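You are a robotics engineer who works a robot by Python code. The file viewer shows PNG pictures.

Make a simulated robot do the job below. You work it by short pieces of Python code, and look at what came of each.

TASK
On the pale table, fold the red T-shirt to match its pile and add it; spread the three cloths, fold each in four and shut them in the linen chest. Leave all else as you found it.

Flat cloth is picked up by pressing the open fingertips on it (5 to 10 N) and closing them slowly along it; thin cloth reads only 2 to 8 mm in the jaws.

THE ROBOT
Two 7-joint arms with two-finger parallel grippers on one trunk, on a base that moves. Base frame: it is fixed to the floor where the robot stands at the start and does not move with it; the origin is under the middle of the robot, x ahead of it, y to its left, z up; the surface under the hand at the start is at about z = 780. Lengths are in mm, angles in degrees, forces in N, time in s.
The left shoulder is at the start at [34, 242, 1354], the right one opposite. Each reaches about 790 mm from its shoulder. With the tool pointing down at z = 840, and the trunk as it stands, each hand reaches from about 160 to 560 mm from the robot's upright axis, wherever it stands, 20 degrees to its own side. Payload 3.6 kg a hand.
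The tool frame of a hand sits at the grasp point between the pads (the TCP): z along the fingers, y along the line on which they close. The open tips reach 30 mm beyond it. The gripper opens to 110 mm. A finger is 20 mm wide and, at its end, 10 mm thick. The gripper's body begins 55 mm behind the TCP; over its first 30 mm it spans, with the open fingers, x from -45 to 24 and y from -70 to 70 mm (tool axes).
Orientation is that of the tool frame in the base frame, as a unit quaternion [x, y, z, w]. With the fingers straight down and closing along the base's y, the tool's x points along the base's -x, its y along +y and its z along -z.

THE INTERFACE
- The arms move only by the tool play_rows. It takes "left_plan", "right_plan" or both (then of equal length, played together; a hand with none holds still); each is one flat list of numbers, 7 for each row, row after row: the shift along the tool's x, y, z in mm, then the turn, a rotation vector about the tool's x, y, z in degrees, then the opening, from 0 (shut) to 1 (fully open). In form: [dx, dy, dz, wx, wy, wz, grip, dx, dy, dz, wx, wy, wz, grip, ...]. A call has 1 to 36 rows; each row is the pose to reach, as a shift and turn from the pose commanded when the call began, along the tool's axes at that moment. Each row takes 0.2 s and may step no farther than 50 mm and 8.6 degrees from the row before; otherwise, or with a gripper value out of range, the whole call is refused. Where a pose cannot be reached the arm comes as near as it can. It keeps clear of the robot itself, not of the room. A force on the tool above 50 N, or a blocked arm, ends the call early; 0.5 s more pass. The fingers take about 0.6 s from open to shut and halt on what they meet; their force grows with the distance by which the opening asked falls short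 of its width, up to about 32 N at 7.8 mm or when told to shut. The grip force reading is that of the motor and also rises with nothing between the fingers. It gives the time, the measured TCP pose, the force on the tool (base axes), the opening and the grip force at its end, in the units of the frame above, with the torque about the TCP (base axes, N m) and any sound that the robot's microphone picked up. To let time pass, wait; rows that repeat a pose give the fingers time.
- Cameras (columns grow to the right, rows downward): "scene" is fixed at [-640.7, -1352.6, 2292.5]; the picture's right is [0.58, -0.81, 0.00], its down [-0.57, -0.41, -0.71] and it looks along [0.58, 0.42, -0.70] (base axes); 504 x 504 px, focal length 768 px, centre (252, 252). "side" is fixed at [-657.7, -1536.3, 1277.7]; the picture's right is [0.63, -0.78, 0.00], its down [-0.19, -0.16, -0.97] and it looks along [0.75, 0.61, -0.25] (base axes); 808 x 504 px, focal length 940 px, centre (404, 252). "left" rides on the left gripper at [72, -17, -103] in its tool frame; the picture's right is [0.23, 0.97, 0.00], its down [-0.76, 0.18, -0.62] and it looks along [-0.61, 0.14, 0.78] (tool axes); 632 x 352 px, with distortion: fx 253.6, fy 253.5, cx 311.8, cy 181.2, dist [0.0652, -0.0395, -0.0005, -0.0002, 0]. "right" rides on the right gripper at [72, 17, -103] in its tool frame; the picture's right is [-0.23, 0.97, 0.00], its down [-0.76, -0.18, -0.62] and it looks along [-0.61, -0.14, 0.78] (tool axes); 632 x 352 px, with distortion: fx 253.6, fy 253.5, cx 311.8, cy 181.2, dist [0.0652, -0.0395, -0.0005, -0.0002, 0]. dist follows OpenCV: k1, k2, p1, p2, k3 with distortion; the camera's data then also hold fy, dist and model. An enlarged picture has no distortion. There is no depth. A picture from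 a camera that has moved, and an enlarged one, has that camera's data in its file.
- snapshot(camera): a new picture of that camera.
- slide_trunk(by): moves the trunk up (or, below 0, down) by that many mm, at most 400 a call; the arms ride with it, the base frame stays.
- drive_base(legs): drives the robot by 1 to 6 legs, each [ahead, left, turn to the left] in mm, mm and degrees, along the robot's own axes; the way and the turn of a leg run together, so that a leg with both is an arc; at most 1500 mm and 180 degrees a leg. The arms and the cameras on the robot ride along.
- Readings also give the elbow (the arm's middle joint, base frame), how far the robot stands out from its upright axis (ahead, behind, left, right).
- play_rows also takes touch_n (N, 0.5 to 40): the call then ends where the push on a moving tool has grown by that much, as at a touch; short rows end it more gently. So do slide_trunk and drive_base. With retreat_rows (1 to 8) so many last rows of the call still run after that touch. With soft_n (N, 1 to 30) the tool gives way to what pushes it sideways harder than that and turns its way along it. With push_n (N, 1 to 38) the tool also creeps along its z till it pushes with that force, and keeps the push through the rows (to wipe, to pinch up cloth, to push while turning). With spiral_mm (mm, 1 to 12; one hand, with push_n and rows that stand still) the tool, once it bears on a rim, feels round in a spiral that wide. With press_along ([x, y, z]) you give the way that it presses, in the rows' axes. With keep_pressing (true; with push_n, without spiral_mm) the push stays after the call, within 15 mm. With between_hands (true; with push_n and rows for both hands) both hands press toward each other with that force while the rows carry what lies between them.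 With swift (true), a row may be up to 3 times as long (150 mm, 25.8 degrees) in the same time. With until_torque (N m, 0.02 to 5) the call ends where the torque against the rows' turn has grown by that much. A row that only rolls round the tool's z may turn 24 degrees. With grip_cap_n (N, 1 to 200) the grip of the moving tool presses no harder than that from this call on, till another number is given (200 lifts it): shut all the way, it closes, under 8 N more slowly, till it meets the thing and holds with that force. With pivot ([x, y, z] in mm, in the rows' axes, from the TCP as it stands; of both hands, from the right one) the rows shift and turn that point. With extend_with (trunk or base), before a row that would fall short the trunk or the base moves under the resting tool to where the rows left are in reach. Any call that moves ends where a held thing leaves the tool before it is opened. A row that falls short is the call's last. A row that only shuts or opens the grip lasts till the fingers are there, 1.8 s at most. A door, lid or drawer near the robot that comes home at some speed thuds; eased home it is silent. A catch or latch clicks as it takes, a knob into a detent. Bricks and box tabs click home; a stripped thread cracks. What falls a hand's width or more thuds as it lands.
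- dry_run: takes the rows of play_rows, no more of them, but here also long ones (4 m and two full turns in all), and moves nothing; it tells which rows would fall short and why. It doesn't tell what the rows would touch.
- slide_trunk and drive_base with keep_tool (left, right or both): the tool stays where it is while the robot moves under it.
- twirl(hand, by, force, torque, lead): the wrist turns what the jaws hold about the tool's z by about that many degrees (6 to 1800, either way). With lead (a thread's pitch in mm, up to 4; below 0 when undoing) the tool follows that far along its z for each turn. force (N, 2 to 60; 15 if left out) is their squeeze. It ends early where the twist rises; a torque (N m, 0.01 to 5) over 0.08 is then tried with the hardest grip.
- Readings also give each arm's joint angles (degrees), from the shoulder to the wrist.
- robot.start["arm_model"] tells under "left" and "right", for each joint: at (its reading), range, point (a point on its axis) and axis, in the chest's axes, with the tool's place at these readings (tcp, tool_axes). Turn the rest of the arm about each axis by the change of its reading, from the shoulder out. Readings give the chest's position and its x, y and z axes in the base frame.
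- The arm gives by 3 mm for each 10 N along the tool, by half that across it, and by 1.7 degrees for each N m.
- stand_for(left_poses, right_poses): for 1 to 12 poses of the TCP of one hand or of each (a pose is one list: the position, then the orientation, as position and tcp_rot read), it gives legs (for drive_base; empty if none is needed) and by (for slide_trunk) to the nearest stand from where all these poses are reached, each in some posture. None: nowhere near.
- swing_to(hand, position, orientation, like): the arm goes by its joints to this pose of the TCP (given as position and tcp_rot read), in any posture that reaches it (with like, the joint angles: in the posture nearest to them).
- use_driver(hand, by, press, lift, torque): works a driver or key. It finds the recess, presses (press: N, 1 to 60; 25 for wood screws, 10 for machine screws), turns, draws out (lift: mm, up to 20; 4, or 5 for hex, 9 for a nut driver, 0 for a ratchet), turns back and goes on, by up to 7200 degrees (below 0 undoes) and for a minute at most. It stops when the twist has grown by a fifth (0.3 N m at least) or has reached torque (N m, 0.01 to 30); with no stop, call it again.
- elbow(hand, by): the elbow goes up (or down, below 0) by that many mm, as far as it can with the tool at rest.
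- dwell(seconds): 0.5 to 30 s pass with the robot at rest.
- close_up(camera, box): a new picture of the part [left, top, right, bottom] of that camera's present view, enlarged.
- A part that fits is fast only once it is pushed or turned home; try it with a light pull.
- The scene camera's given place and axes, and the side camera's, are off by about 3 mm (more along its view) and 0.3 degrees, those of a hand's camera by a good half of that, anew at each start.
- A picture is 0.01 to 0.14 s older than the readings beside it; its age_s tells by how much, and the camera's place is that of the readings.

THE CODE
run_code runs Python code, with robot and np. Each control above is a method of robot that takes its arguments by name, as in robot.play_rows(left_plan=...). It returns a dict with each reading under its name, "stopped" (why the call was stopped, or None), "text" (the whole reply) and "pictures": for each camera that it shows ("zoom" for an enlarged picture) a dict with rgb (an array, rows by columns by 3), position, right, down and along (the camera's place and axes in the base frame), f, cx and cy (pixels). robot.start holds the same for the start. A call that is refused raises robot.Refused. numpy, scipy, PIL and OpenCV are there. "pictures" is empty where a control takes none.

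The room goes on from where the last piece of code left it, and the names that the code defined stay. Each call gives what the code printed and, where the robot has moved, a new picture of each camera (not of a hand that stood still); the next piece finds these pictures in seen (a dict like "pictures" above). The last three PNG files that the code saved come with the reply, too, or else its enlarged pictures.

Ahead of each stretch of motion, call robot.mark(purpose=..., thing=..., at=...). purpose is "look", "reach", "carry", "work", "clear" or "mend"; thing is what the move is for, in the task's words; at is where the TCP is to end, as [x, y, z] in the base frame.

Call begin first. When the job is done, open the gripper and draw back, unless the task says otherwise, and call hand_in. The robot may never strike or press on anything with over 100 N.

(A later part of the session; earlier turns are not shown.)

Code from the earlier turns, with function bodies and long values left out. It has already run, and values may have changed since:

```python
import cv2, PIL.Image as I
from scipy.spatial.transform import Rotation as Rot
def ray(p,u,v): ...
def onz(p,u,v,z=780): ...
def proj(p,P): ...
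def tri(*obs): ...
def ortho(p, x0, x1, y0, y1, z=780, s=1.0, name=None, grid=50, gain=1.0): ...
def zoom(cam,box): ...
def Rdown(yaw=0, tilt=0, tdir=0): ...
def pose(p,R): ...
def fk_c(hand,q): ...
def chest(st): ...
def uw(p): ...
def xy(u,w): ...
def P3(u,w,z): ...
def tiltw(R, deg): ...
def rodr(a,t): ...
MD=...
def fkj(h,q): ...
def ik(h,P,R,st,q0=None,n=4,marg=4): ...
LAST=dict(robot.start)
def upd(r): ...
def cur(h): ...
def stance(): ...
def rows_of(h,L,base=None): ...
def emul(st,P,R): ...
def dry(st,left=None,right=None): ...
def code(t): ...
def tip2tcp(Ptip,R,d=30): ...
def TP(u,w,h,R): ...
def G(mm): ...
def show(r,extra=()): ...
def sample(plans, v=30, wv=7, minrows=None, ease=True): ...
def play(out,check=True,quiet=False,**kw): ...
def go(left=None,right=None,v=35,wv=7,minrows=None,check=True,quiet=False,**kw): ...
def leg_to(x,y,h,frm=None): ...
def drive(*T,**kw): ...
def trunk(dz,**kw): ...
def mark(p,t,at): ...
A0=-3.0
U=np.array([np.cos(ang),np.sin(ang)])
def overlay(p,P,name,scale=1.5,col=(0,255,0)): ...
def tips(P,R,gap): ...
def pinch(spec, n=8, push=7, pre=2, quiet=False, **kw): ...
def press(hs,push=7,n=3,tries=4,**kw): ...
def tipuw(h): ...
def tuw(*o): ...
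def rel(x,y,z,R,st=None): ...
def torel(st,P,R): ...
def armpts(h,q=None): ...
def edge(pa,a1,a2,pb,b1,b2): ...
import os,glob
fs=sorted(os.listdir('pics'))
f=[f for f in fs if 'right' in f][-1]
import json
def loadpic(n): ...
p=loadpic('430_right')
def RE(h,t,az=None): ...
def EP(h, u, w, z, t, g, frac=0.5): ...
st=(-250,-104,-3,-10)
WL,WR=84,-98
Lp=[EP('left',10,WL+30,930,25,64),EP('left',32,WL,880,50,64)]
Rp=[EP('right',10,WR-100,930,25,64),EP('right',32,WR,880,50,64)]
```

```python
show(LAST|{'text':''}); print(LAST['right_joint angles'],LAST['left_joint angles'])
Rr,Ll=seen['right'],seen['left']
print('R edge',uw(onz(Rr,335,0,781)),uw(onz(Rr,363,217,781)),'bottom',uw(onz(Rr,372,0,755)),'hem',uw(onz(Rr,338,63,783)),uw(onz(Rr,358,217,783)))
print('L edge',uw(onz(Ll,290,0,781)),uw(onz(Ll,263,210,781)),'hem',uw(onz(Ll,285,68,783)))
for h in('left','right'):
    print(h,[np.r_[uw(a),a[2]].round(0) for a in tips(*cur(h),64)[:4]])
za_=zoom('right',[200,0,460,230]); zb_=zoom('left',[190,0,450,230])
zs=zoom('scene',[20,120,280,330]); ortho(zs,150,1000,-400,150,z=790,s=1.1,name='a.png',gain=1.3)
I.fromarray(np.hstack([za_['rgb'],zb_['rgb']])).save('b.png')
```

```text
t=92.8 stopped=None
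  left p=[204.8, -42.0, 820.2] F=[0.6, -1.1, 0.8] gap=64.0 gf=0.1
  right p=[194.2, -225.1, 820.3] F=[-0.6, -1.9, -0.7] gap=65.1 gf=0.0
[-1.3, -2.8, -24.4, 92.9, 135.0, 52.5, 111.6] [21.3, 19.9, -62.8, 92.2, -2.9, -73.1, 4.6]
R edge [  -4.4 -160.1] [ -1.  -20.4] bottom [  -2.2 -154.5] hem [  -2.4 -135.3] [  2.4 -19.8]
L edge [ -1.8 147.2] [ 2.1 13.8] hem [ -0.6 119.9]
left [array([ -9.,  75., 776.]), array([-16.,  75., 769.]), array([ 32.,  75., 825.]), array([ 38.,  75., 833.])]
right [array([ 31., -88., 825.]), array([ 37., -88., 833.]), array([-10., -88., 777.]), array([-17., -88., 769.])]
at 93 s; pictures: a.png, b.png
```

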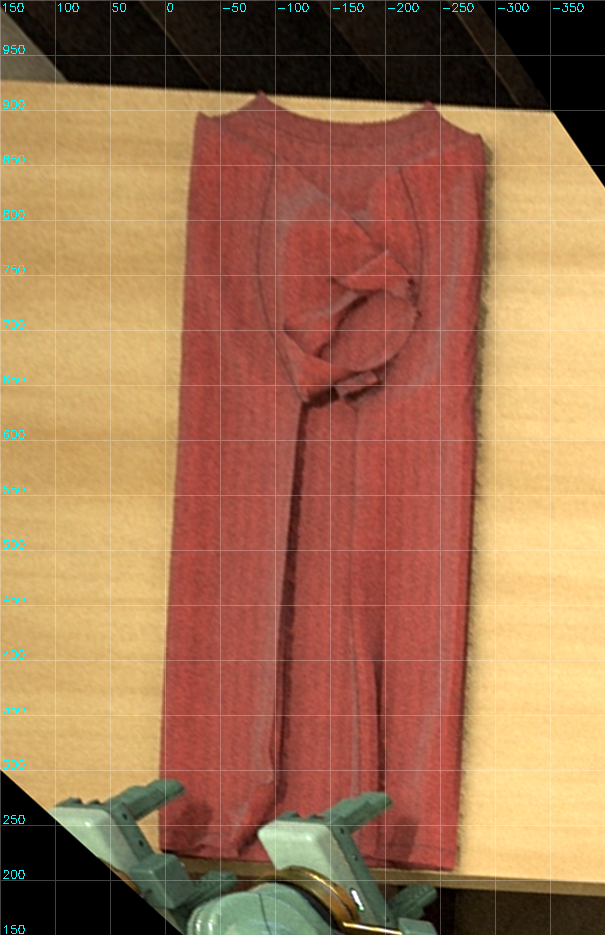

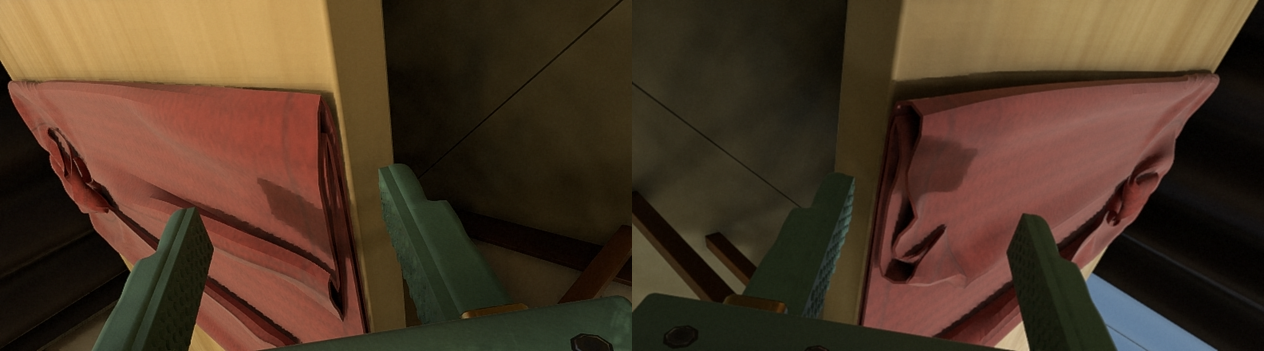

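```python
def both(f): return dict(left=[f('left',WL)],right=[f('right',WR)])
def BP(*wp): return dict(left=[EP('left',a[0],WL,*a[1:]) for a in wp],right=[EP('right',a[0],WR,*a[1:]) for a in wp])
go(**BP((34,812,50,78),(43,792,50,78)),v=14,minrows=[2,1])
def down_in(h): return [float(a) for a in cur(h)[1].inv().apply([0,0,-1])]
print(down_in('left'),down_in('right'))
```

```text
t=94.2 stopped=None
  left p=[211.7, -44.4, 780.4] F=[0.7, -1.2, 1.5] gap=78.1 gf=0.1
  right p=[202.2, -225.5, 780.6] F=[-0.6, -1.9, -0.6] gap=78.1 gf=0.1
  left joints allow a turn about the tool's z of: [240.0, -110.0] | right joints allow a turn about the tool's z of: [0.0, -360.0]
[-0.001736203241914036, -0.7649086691010892, 0.6441364091031518] [0.0011240224804495713, 0.764535290705814, 0.6445808916178323]
at 94 s; pictures: scene, right, left, side
```

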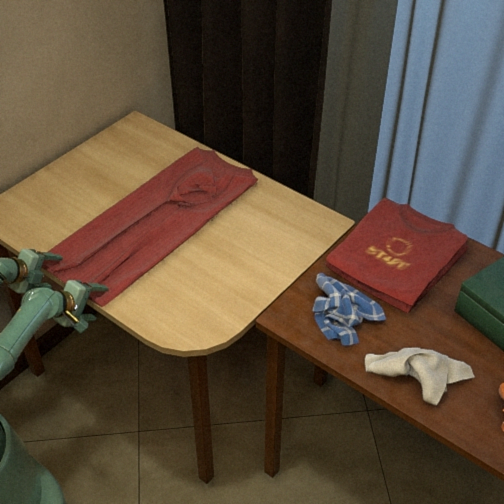

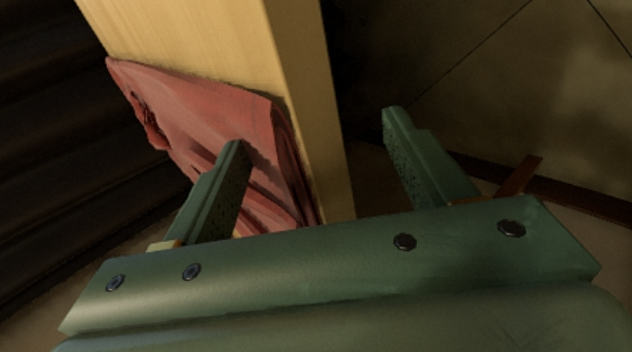

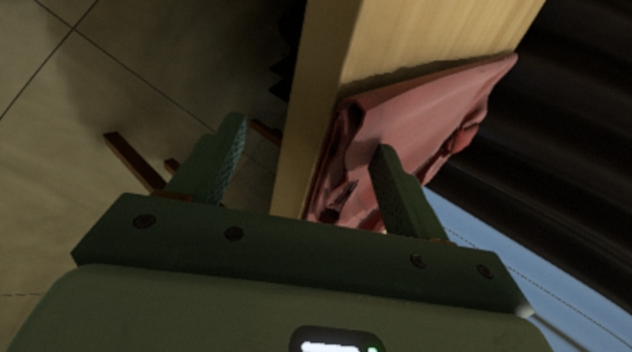

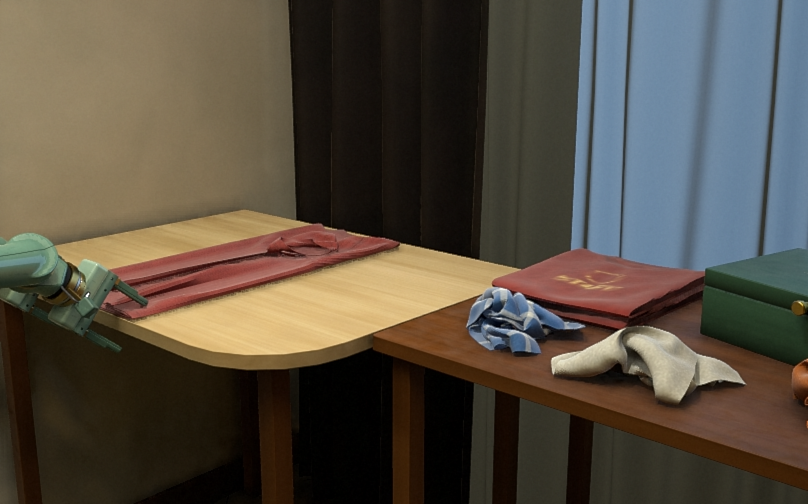

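```python
def Fz(h): return LAST[h+'_wrist_force'][2]
F0={h:Fz(h) for h in('left','right')}
zc_={'left':785.,'right':785.}; WW={'left':WL,'right':WR}
for it in range(5):
    r=go(**{h:[EP(h,43,WW[h],zc_[h],50,78)] for h in WW},v=6,quiet=True,check=False)
    f={h:Fz(h)-F0[h] for h in WW}; print(zc_,f,[r[h+'_position'][2] for h in WW])
    if min(f.values())>2.5: break
    for h in WW:
        if f[h]<2.5: zc_[h]-=1.5 if f[h]<1 else 0.9
```

```text
{'left': 785.0, 'right': 785.0} {'left': 0.7999999999999998, 'right': 2.2} [775.2, 775.6]
{'left': 783.5, 'right': 784.1} {'left': 4.8, 'right': 5.699999999999999} [774.2, 775.0]
at 96 s; pictures: scene, right, left, side
```

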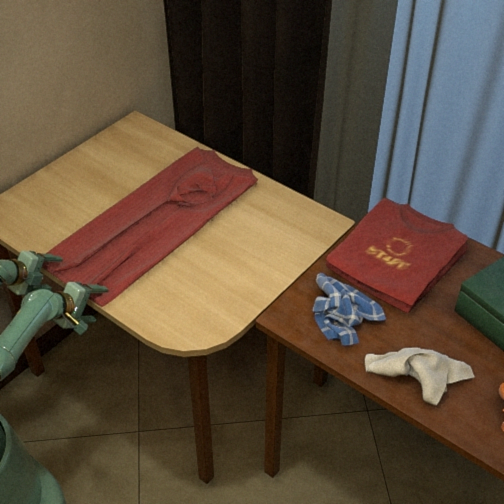

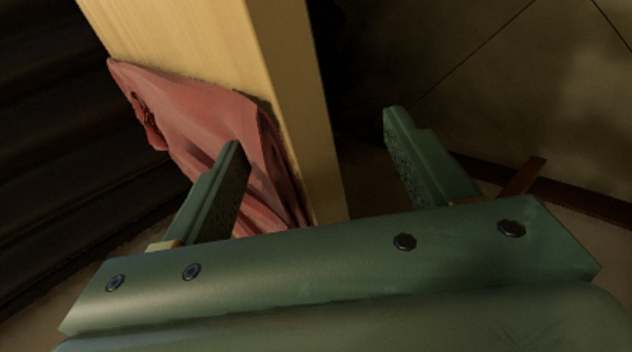

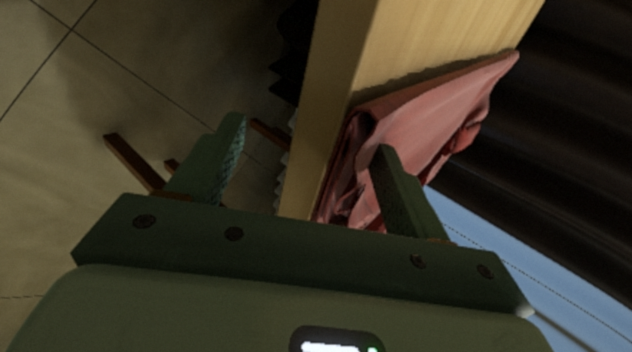

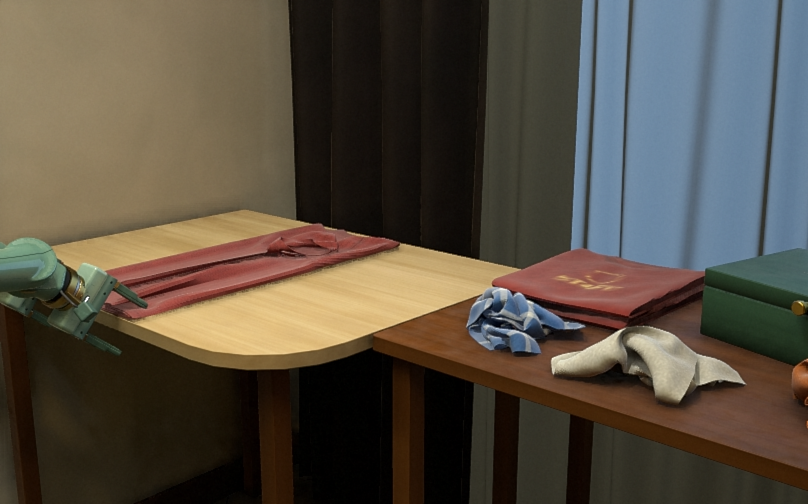

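```python
mark('work','red T-shirt, hem',cur('left')[0]-np.r_[U,0]*35)
r=go(**{h:[(cur(h)[0]-np.r_[U,0]*35,cur(h)[1])] for h in WW},v=9)
zz=zoom('side',[40,200,440,370])
```

```text
t=97.3 stopped=None
  left p=[176.6, -41.8, 773.9] F=[2.8, -1.3, 6.2] gap=78.8 gf=2.9
  right p=[167.8, -223.6, 775.2] F=[0.9, -2.2, 4.2] gap=78.8 gf=2.3
  left joints allow a turn about the tool's z of: [250.0, -120.0] | right joints allow a turn about the tool's z of: [0.0, -360.0]
at 97 s; pictures: scene, right, left, side, 492_zoom.png
```

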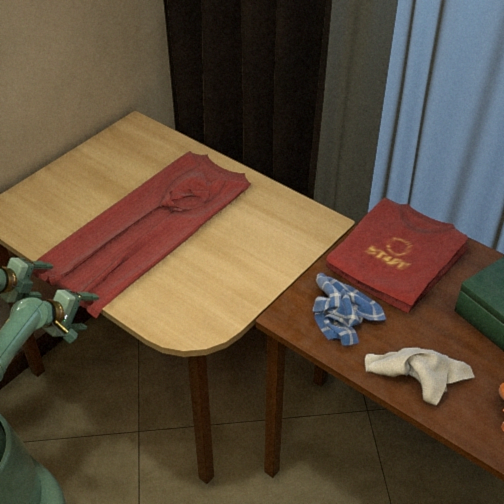

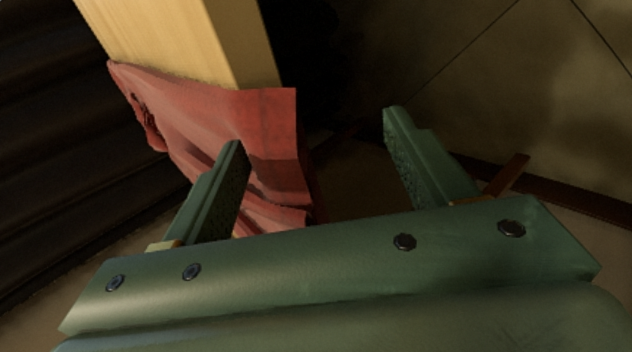

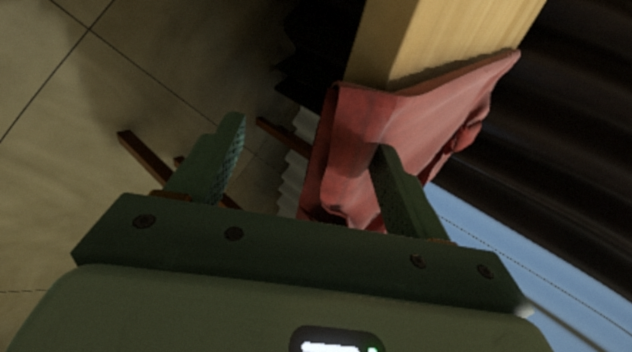

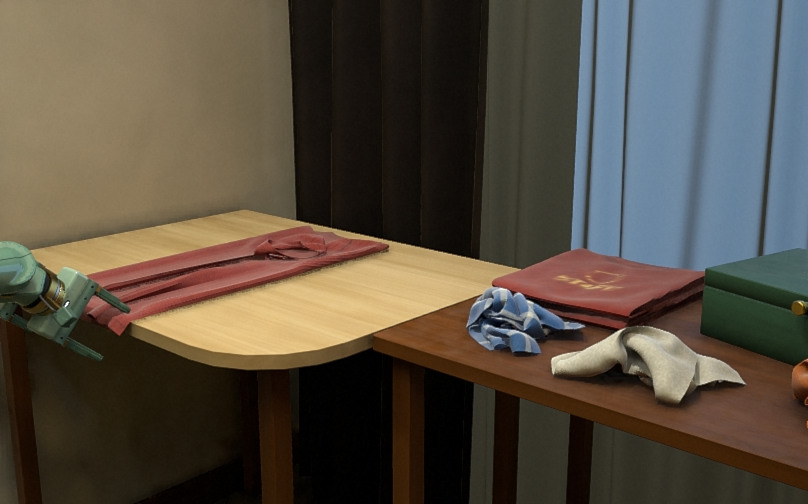

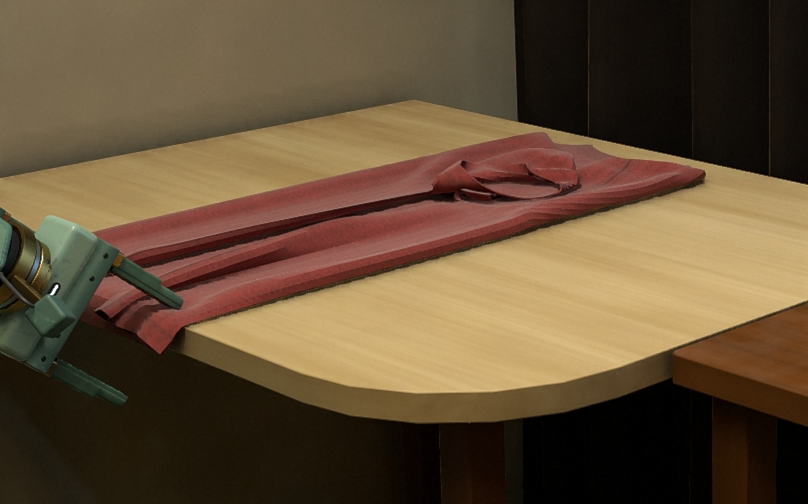

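```python
mark('reach','red T-shirt, hem',EP('left',-5,WL,787,78,0)[0])
r=go(**BP((7,787,64,64),(3,788,78,50),(-2,789,78,25),(-5,788,78,6),(-5,786,78,0),(-5,786,78,0)),v=14,minrows=[1,1,2,2,1,2])
```

```text
DRY: right hand would fall short: row 4, 5, 6, 7, 8, 9, 10, 11, 12 (row 4: joint 7 at its end (1 is at the shoulder); short by 3.0 mm and 8.0 degrees; another posture of the arm reaches the last pose; with extend_with the robot looks for a place from which the rows are in reach)
Traceback (most recent call last):
  File "code57", line 3, in <module>
    r=go(**BP((7,787,64,64),(3,788,78,50),(-2,789,78,25),(-5,788,78,6),(-5,786,78,0),(-5,786,78,0)),v=14,minrows=[1,1,2,2,1,2])
  File "code14", line 62, in go
    return play(sample(pl,v,wv,minrows),check,quiet,**kw)
  File "code14", line 53, in play
    if 'fall short' in t: print('DRY:',t); raise RuntimeError('would fall short')
                                           ^^^^^^^^^^^^^^^^^^^^^^^^^^^^^^^^^^^^^^
RuntimeError: would fall short
at 97 s; pictures: scene, side
```

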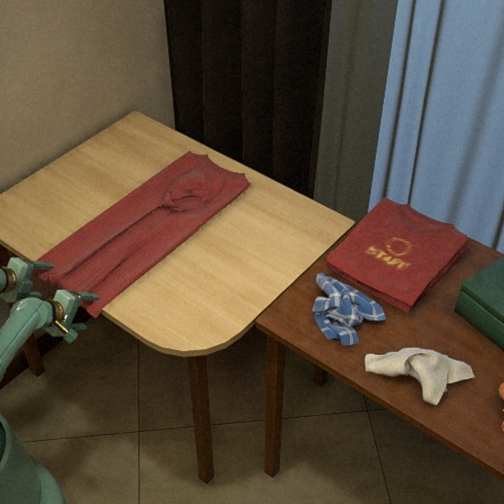

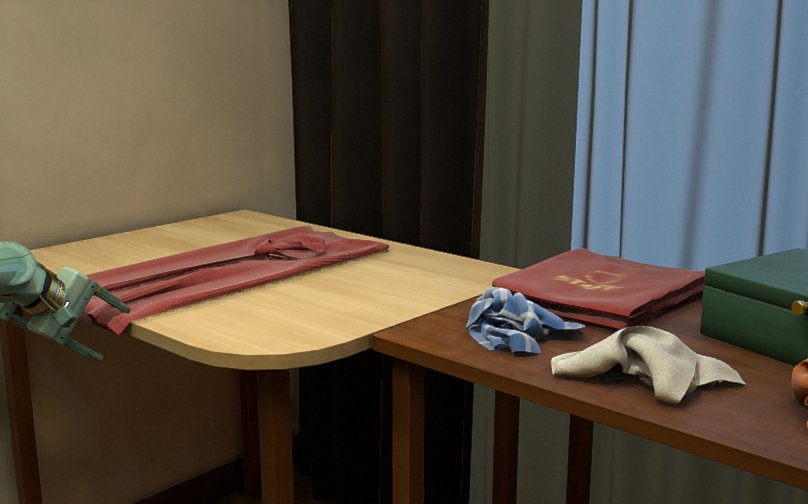

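```python
def chest(st):
    x,y,h,dz=st; Rz=Rot.from_euler('z',h,degrees=True).as_matrix()
    pit=np.interp(dz,[-468,-115,-30,0,100,300],[17.3,5.96,3.03,2.26,0,0]); fx=np.interp(dz,[-468,-115,-30,0,100,300],[94,36.2,20.4,17.3,6,6])
    return np.array([x,y,0])+Rz@np.array([fx,0,1354.9+dz]), Rz@Rot.from_euler('y',pit,degrees=True).as_matrix()
print(LAST['right_joint angles'],LAST['right_elbow'],LAST['left_joint angles'],LAST['left_elbow'],LAST['chest position'],LAST['chest axes'])
def family(h,P,R,st,n=60):
    out=[]; rng=np.random.default_rng(0); m=MD[h]
    for k in range(n):
        q0=np.array([20,10,0,80,0,0,0])+rng.uniform(-1,1,7)*[25,25,70,20,150,150,160]
        e,q,el=ik(h,P,R,st,q0=q0,n=1)
        if e<1: out.append(np.r_[q,el])
    out=np.array(out); return out[np.lexsort((out[:,2],np.sign(out[:,5])))] if len(out) else out
for t in (50,78):
    P,R,_=EP('right',0,WR,787,t,40); F=family('right',P,R,stance()); print(t); print(F[::3].round(0))
```

```text
[-4.1, -2.1, -25.2, 86.3, 130.0, 43.1, 123.5] [-234.0, -325.1, 976.2] [17.8, 18.8, -65.5, 85.5, -13.0, -67.0, 10.4] [-102.9, 203.2, 996.0] [-224.2, -107.3, 1289.5] [[0.996, -0.055, -0.071], [0.0551, 0.9985, 0.0], [0.0709, -0.0039, 0.9975]]
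50
[[  58.   18. -121.   90.   18.  -86.   56.   16. -440. 1096.]
 [  23.   22.  -72.   90.   -6.  -73.   15. -115. -450. 1008.]
 [  12.   17.  -56.   90.  -13.  -65.   -0. -161. -424.  988.]
 [  -4.   -2.  -26.   90.  -24.  -47.  -36. -234. -328.  976.]
 [  -8.  -12.  -15.   90.  -25.  -39.  -53. -247. -280.  985.]
 [  -9.  -17.   -9.   90.  -23.  -35.  -65. -250. -251.  994.]
 [  -9.  -19.   -7.   90.  -22.  -34.  -68. -250. -244.  996.]
 [  -9.  -19.   -7.   90.  -22.  -34.  -68. -250. -244.  996.]
 [  -9.  -19.   -7.   90.  -22.  -34.  -68. -250. -244.  996.]
 [ -10.  -19.   -7.   90.  -22.  -34.  -68. -250. -244.  996.]
 [   4.   10.  -43.   90.  130.   58.  135. -196. -390.  978.]
 [  -5.   -3.  -24.   90.  132.   46.  118. -237. -320.  977.]
 [  -7.   -8.  -20.   90.  133.   42.  112. -243. -299.  981.]
 [  -7.   -8.  -19.   90.  134.   42.  111. -244. -296.  981.]
 [  -9.  -19.   -7.   90.  140.   34.   95. -250. -244.  996.]]
78
[[  25.   15.  -88.   66.  -41.  -80.   56. -106. -413. 1001.]
 [  10.   11.  -59.   66.  -70.  -60.   45. -170. -390.  980.]
 [   2.    4.  -41.   66.  -91.  -47.   42. -205. -357.  975.]
 [  -1.    1.  -34.   66. -101.  -42.   43. -216. -341.  975.]
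 [  -5.   -8.  -19.   66. -128.  -32.   51. -233. -300.  980.]
 [  -6.  -13.  -11.   66. -146.  -28.   60. -237. -277.  985.]
 [  -7.  -16.   -5.   66. -160.  -27.   69. -237. -262.  989.]
 [  -2.   -1.  -30.   66.   52.   39. -156. -222. -330.  976.]
 [  -5.   -8.  -18.   66.   35.   32. -145. -233. -299.  980.]
 [  -7.  -15.   -6.   66.    9.   27. -126. -238. -264.  988.]
 [  -7.  -19.   -0.   66.   -6.   26. -116. -236. -249.  993.]
 [  -7.  -19.   -0.   66.   -6.   26. -116. -236. -249.  993.]
 [  -7.  -19.   -0.   66.   -6.   26. -116. -236. -249.  993.]]
at 97 s; pictures: none, as the robot has not moved
```

```python
def LP(h,u,w,z,t,g): return EP(h,u,w,z,t,g,frac=-0.5)
def BL(*wp): return dict(left=[LP('left',a[0],WL,*a[1:]) for a in wp],right=[LP('right',a[0],WR,*a[1:]) for a in wp])
r=go(**BL((-26,734,53,74),(-8,744,55,64),(-7,766,55,34),(-7,780,55,10),(-7,782,55,0),(-7,782,55,0)),v=14,minrows=[1,1,2,2,1,2])
```

```text
t=100.6 stopped=None
  left p=[184.8, -41.6, 800.4] F=[1.8, -1.6, 5.7] gap=6.7 gf=23.1
  right p=[174.2, -223.7, 799.5] F=[-0.9, -2.1, 5.0] gap=5.5 gf=21.3
  left joints allow a turn about the tool's z of: [250.0, -120.0] | right joints allow a turn about the tool's z of: [0.0, -360.0]
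at 101 s; pictures: scene, right, left, side
```

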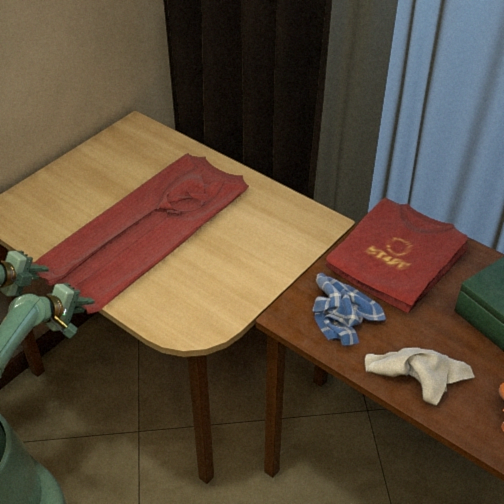

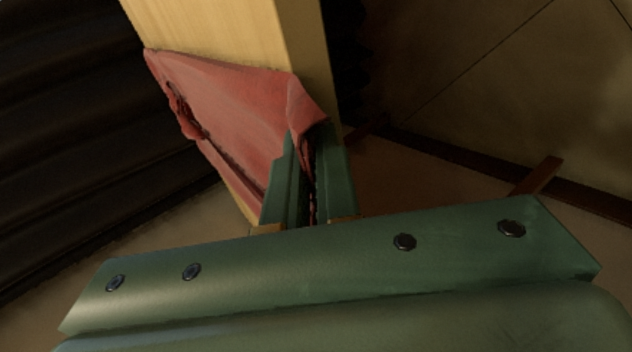

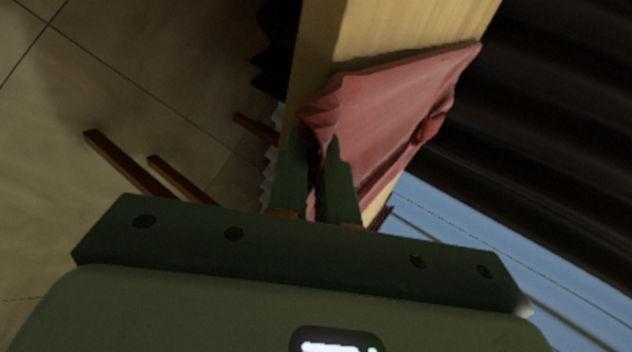

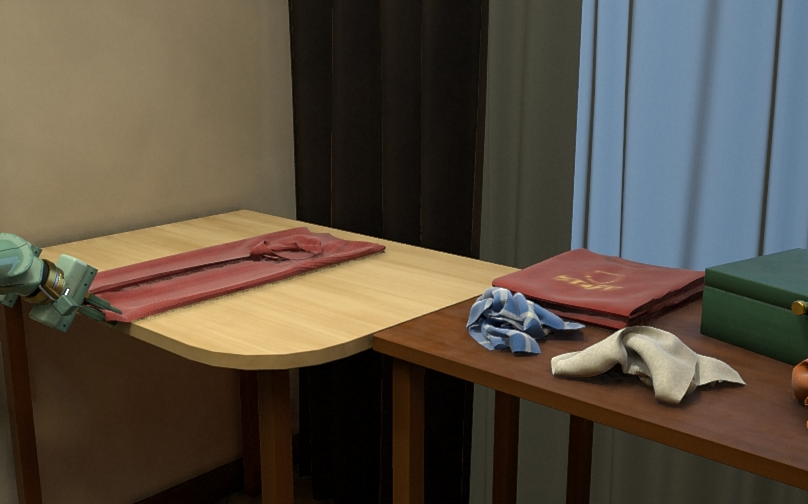

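```python
def MP(h,u,w,z,t,g=0): return EP(h,u,w,z,t,g,frac=0)
def BM(*wp,dw=0): return dict(left=[MP('left',a[0],WL+dw,*a[1:]) for a in wp],right=[MP('right',a[0],WR-dw,*a[1:]) for a in wp])
mark('work','red T-shirt, half fold',MP('left',400,WL,800,0)[0])
r=go(**BM((-25,812,50),(-85,870,22)),v=22)
zz=zoom('side',[0,150,420,400])
print(LAST['left_elbow'],LAST['right_elbow'])
```

```text
t=102.7 stopped=None
  left p=[121.2, -39.9, 896.1] F=[0.5, -0.1, 0.2] gap=6.3 gf=21.7
  right p=[110.8, -220.8, 894.9] F=[0.3, -1.0, -0.6] gap=5.2 gf=19.9
  left joints allow a turn about the tool's z of: [230.0, -60.0] | right joints allow a turn about the tool's z of: [10.0, -300.0]
[-126.0, 175.1, 985.0] [-207.0, -337.0, 975.7]
at 103 s; pictures: scene, right, left, side, 501_zoom.png
```

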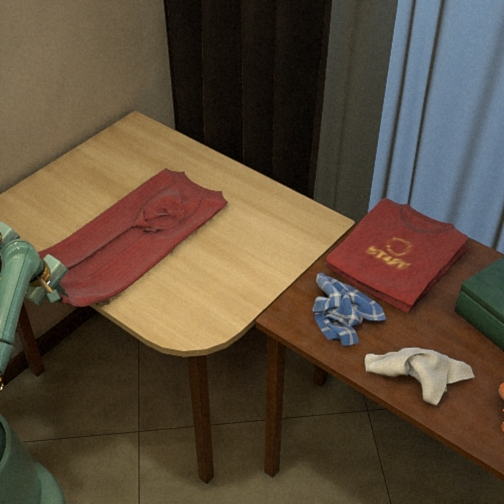

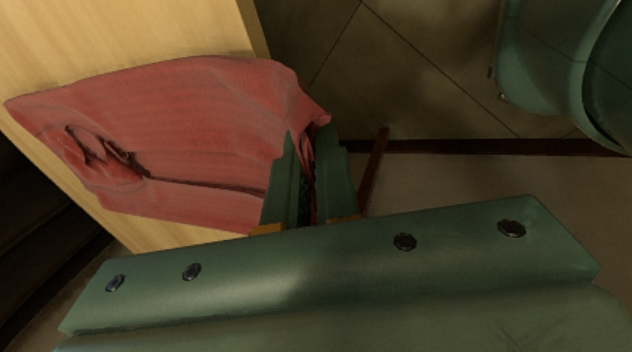

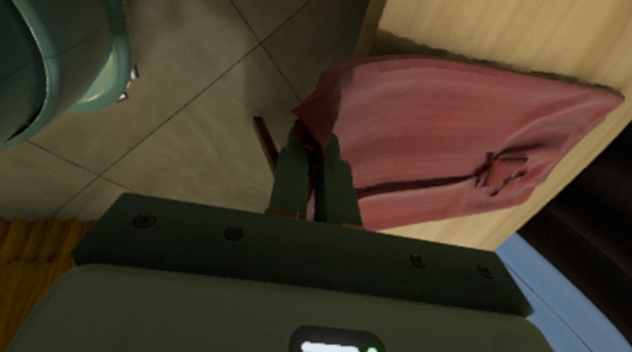

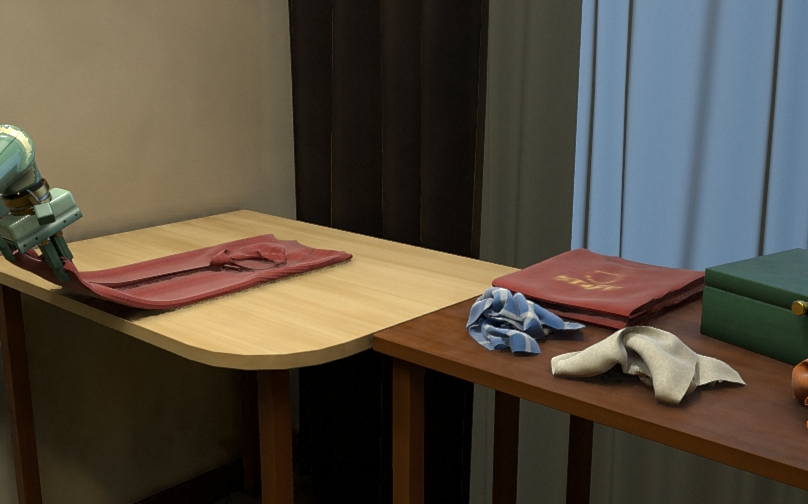

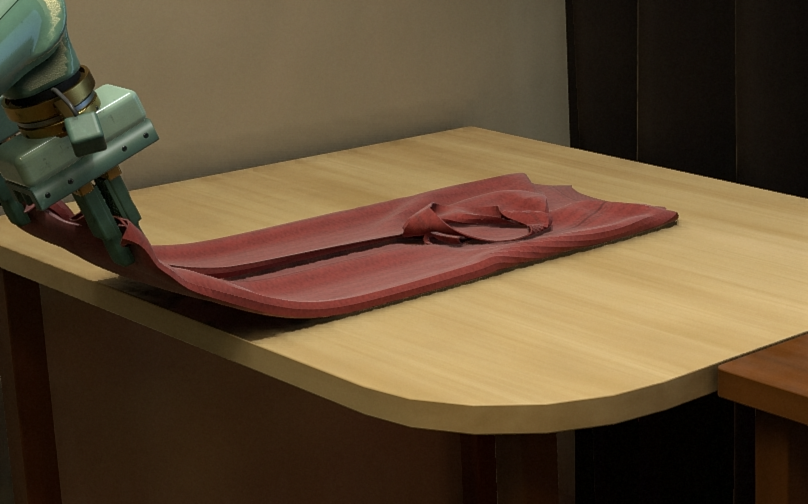

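```python
print(uw(onz(seen['scene'],222,192,786)),uw(onz(seen['scene'],227,202,790)))
trunk(105)
zz=zoom('side',[0,80,420,400]); zs=zoom('scene',[0,120,260,340])
print(tipuw('left'),tipuw('right'))
ortho(zs,150,850,-400,150,z=788,s=1.1,name='a.png',gain=1.3); I.fromarray(zz['rgb']).save('b.png')
```

```text
[558.7 -72.6] [ 529.  -117.5]
trunk (-247.0, -107.8, -3.4, 104.0) None
[-84.4  83.1 254. ] [-84.  -98.1 252.5]
at 105 s; pictures: scene, right, left, side, a.png, b.png
```

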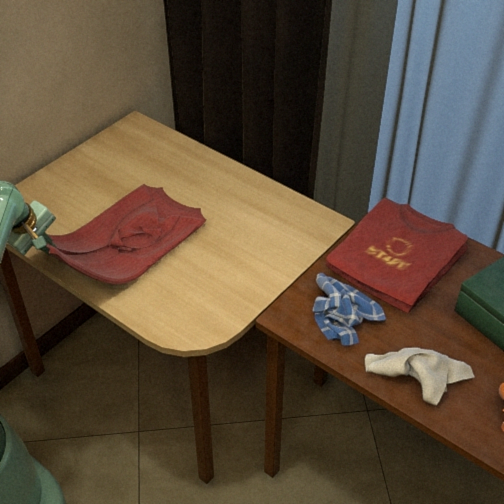

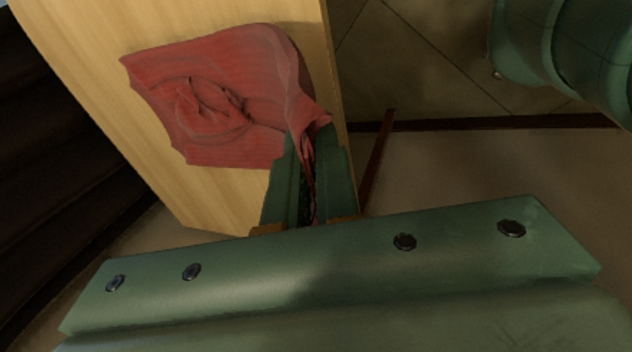

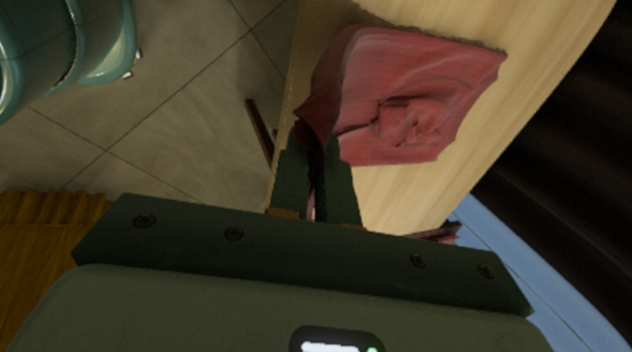

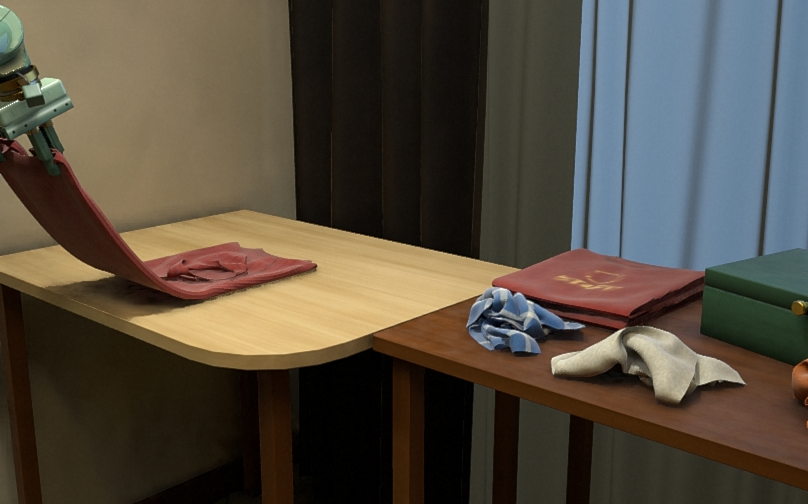

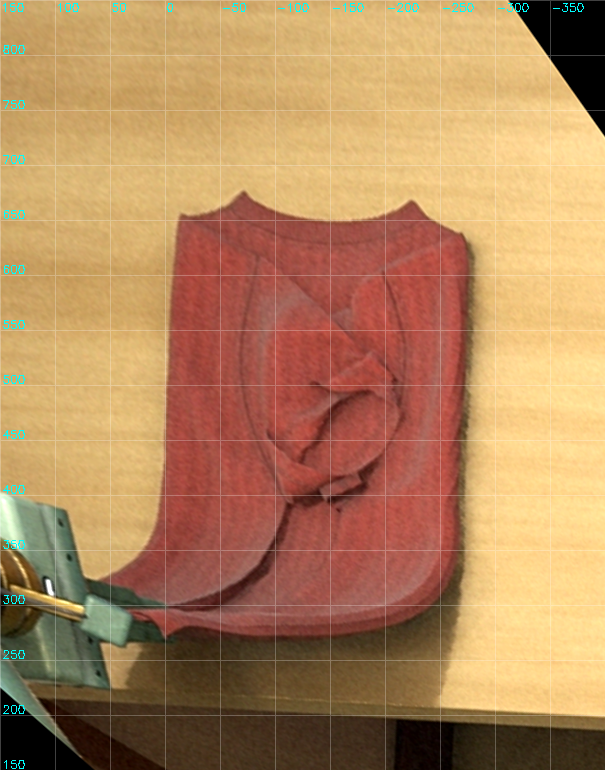

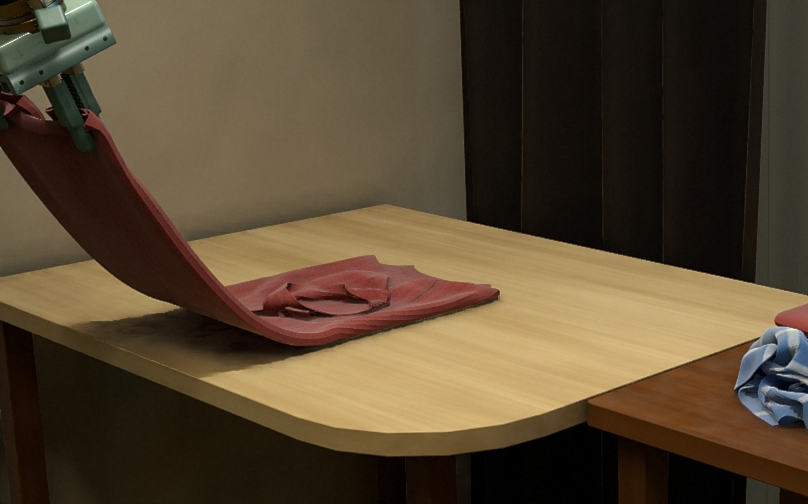

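```python
r=go(**BM((-150,1037,4)),v=20)
b=xy(*(uw(np.array(stance()[:2]))+[252,0])); print(b)
drive((b[0],b[1],-3.4))
print(tipuw('left'),tipuw('right'),LAST['left_elbow'],LAST['right_elbow'])
zz=zoom('side',[0,80,420,400])
```

```text
t=108.0 stopped=None
  left p=[65.1, -34.9, 1067.9] F=[-0.1, 0.1, -0.7] gap=5.9 gf=20.5
  right p=[54.4, -217.7, 1068.4] F=[-0.2, -0.1, -0.3] gap=5.2 gf=19.8
  left joints allow a turn about the tool's z of: [200.0, -170.0] | right joints allow a turn about the tool's z of: [40.0, -270.0]
[   4.7 -121. ]
base [3.3, -118.4, -3.4] stopped None [360.0, 320.0, 410.0, 330.0]
[102.4  85.5 254.5] [101.8 -97.6 255.7] [189.8, 214.0, 1201.8] [71.0, -382.0, 1153.0]
at 111 s; pictures: scene, right, left, side, 510_zoom.png
```

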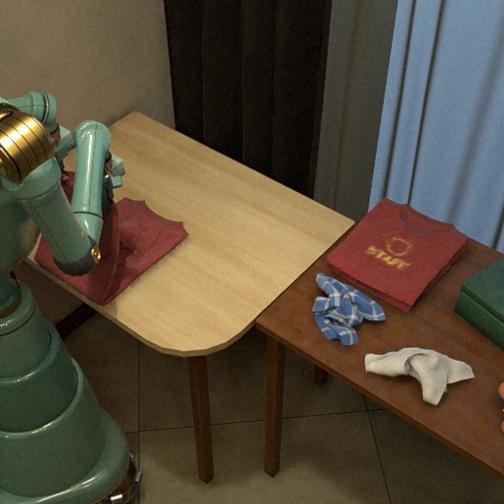

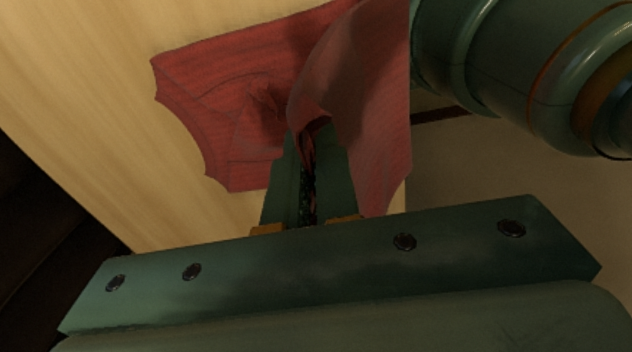

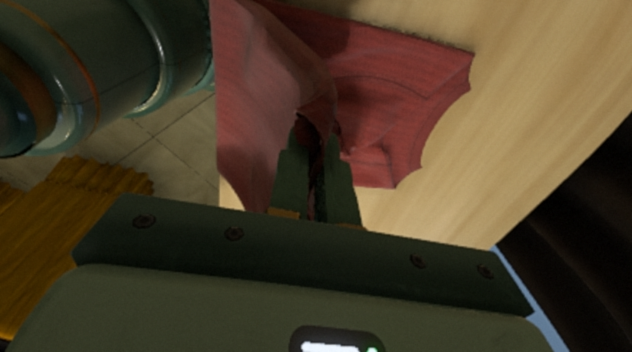

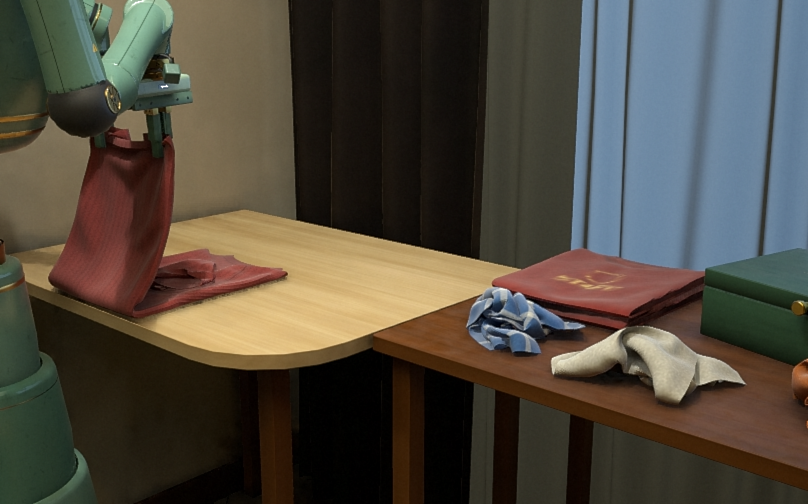

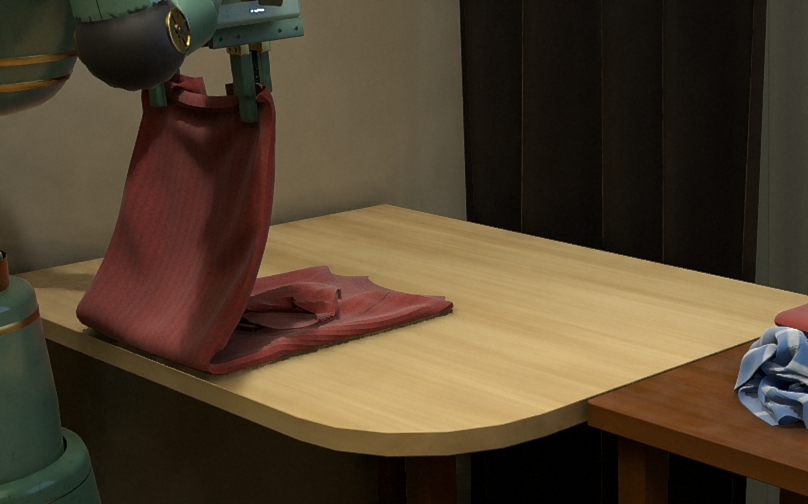

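```python
print('neck',tuw((seen['right'],155,97),(seen['left'],396,188)),'neckL',tuw((seen['right'],205,174),(seen['left'],471,88)))
print('R sh',uw(onz(seen['right'],150,61,790)),'L sh',uw(onz(seen['left'],475,54,790)))
print(uw(onz(seen['right'],155,97,785)),uw(onz(seen['left'],471,88,785)))
r=go(**BM((165,985,2),(235,915,6),dw=3),v=24)
trunk(-105,keep_tool='both')
print(tipuw('left'),tipuw('right'),LAST['left_elbow'],LAST['right_elbow'])
```

```text
neck (array([320. , -93.5, 841.8]), array([9.6, 9.6])) neckL (array([377.8,  80.1, 780.4]), array([0.6, 0.6]))
R sh [ 346.6 -128.3] L sh [345.2 125.2]
[376.4 -79.4] [373.6  81. ]
t=114.0 stopped=None
  left p=[446.4, -53.3, 946.2] F=[-0.5, -0.1, -0.6] gap=5.9 gf=21.2
  right p=[437.2, -240.2, 944.8] F=[0.1, -0.1, -0.2] gap=5.2 gf=19.8
  left joints allow a turn about the tool's z of: [160.0, -170.0] | right joints allow a turn about the tool's z of: [0.0, -260.0]
trunk (3.0, -118.4, -3.4, -104.70000000000005) None
[234.1  86.5 133.3] [ 234.  -100.4  133. ] [294.9, 187.8, 1042.9] [230.0, -417.1, 1003.8]
at 118 s; pictures: scene, right, left, side
```

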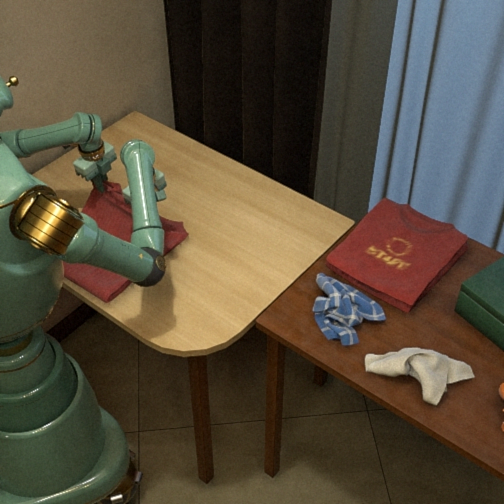

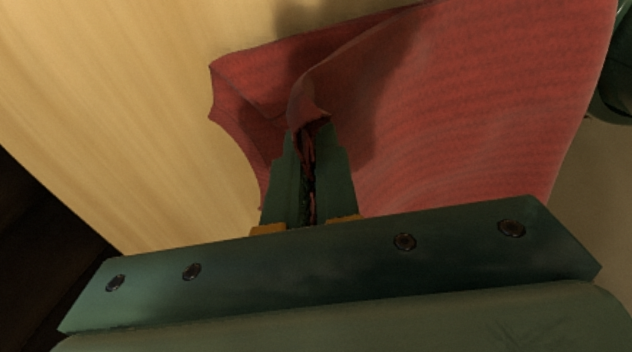

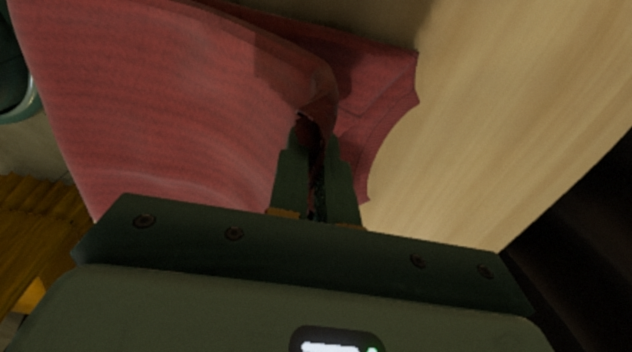

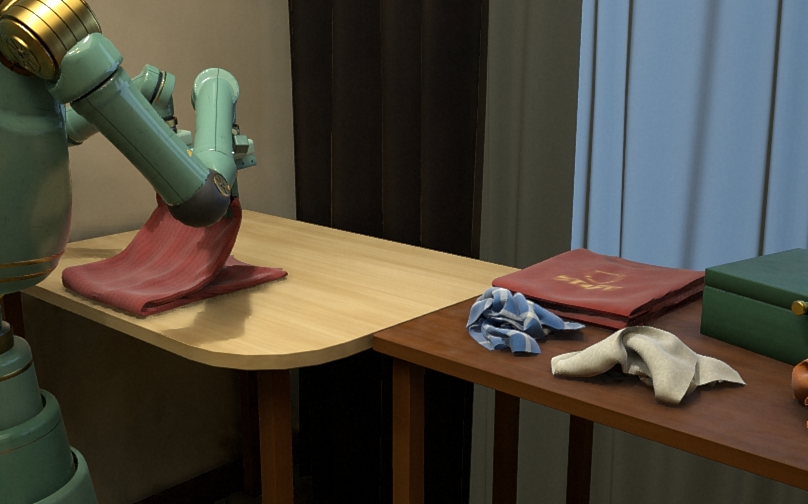

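```python
zz=zoom('side',[30,180,330,360]); zs=zoom('scene',[40,180,220,330])
print('nose R cam',uw(onz(seen['right'],614,20,798)),uw(onz(seen['right'],550,205,798)),'L cam',uw(onz(seen['left'],12,5,798)),uw(onz(seen['left'],93,220,798)))
```

```text
nose R cam [  6.2 -98.2] [ -1.3 103.3] L cam [12.5 96.6] [  13.9 -140.8]
at 118 s; pictures: 516_zoom.png, 517_zoom.png
```

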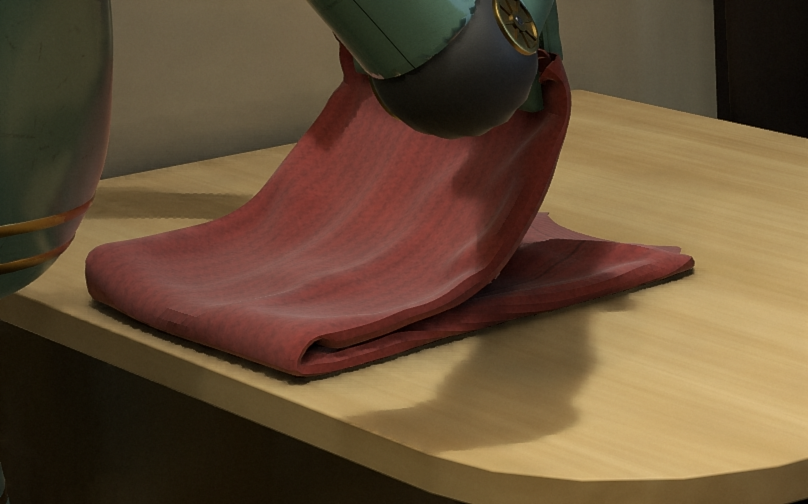

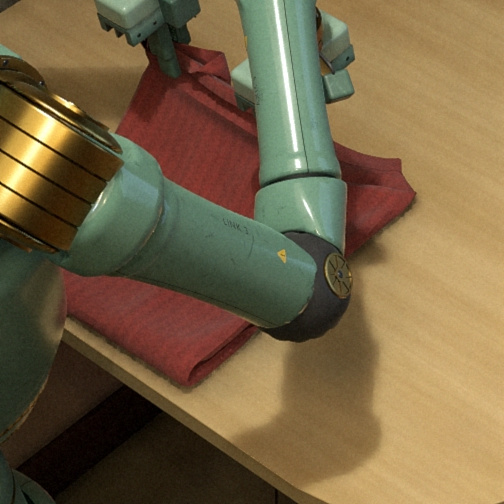

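```python
print(tuw((zz,299,362),(zs,188,374)))
r=go(**BM((290,858,0),(326,806,-12),dw=4),v=20)
zz=zoom('side',[30,180,330,360])
print('nose R cam',LAST['left_elbow'],LAST['right_elbow'])
```

```text
(array([  28.5, -122.9,  794. ]), array([3.8, 3.8]))
t=120.2 stopped=None
  left p=[547.9, -56.5, 834.7] F=[-0.9, -0.3, -0.9] gap=5.9 gf=20.9
  right p=[538.5, -246.4, 834.6] F=[-0.1, 0.7, 0.2] gap=5.2 gf=19.1
  left joints allow a turn about the tool's z of: [140.0, -200.0] | right joints allow a turn about the tool's z of: [110.0, -240.0]
nose R cam [335.1, 63.8, 1093.0] [301.1, -310.1, 1079.0]
at 120 s; pictures: scene, right, left, side, 520_zoom.png
```

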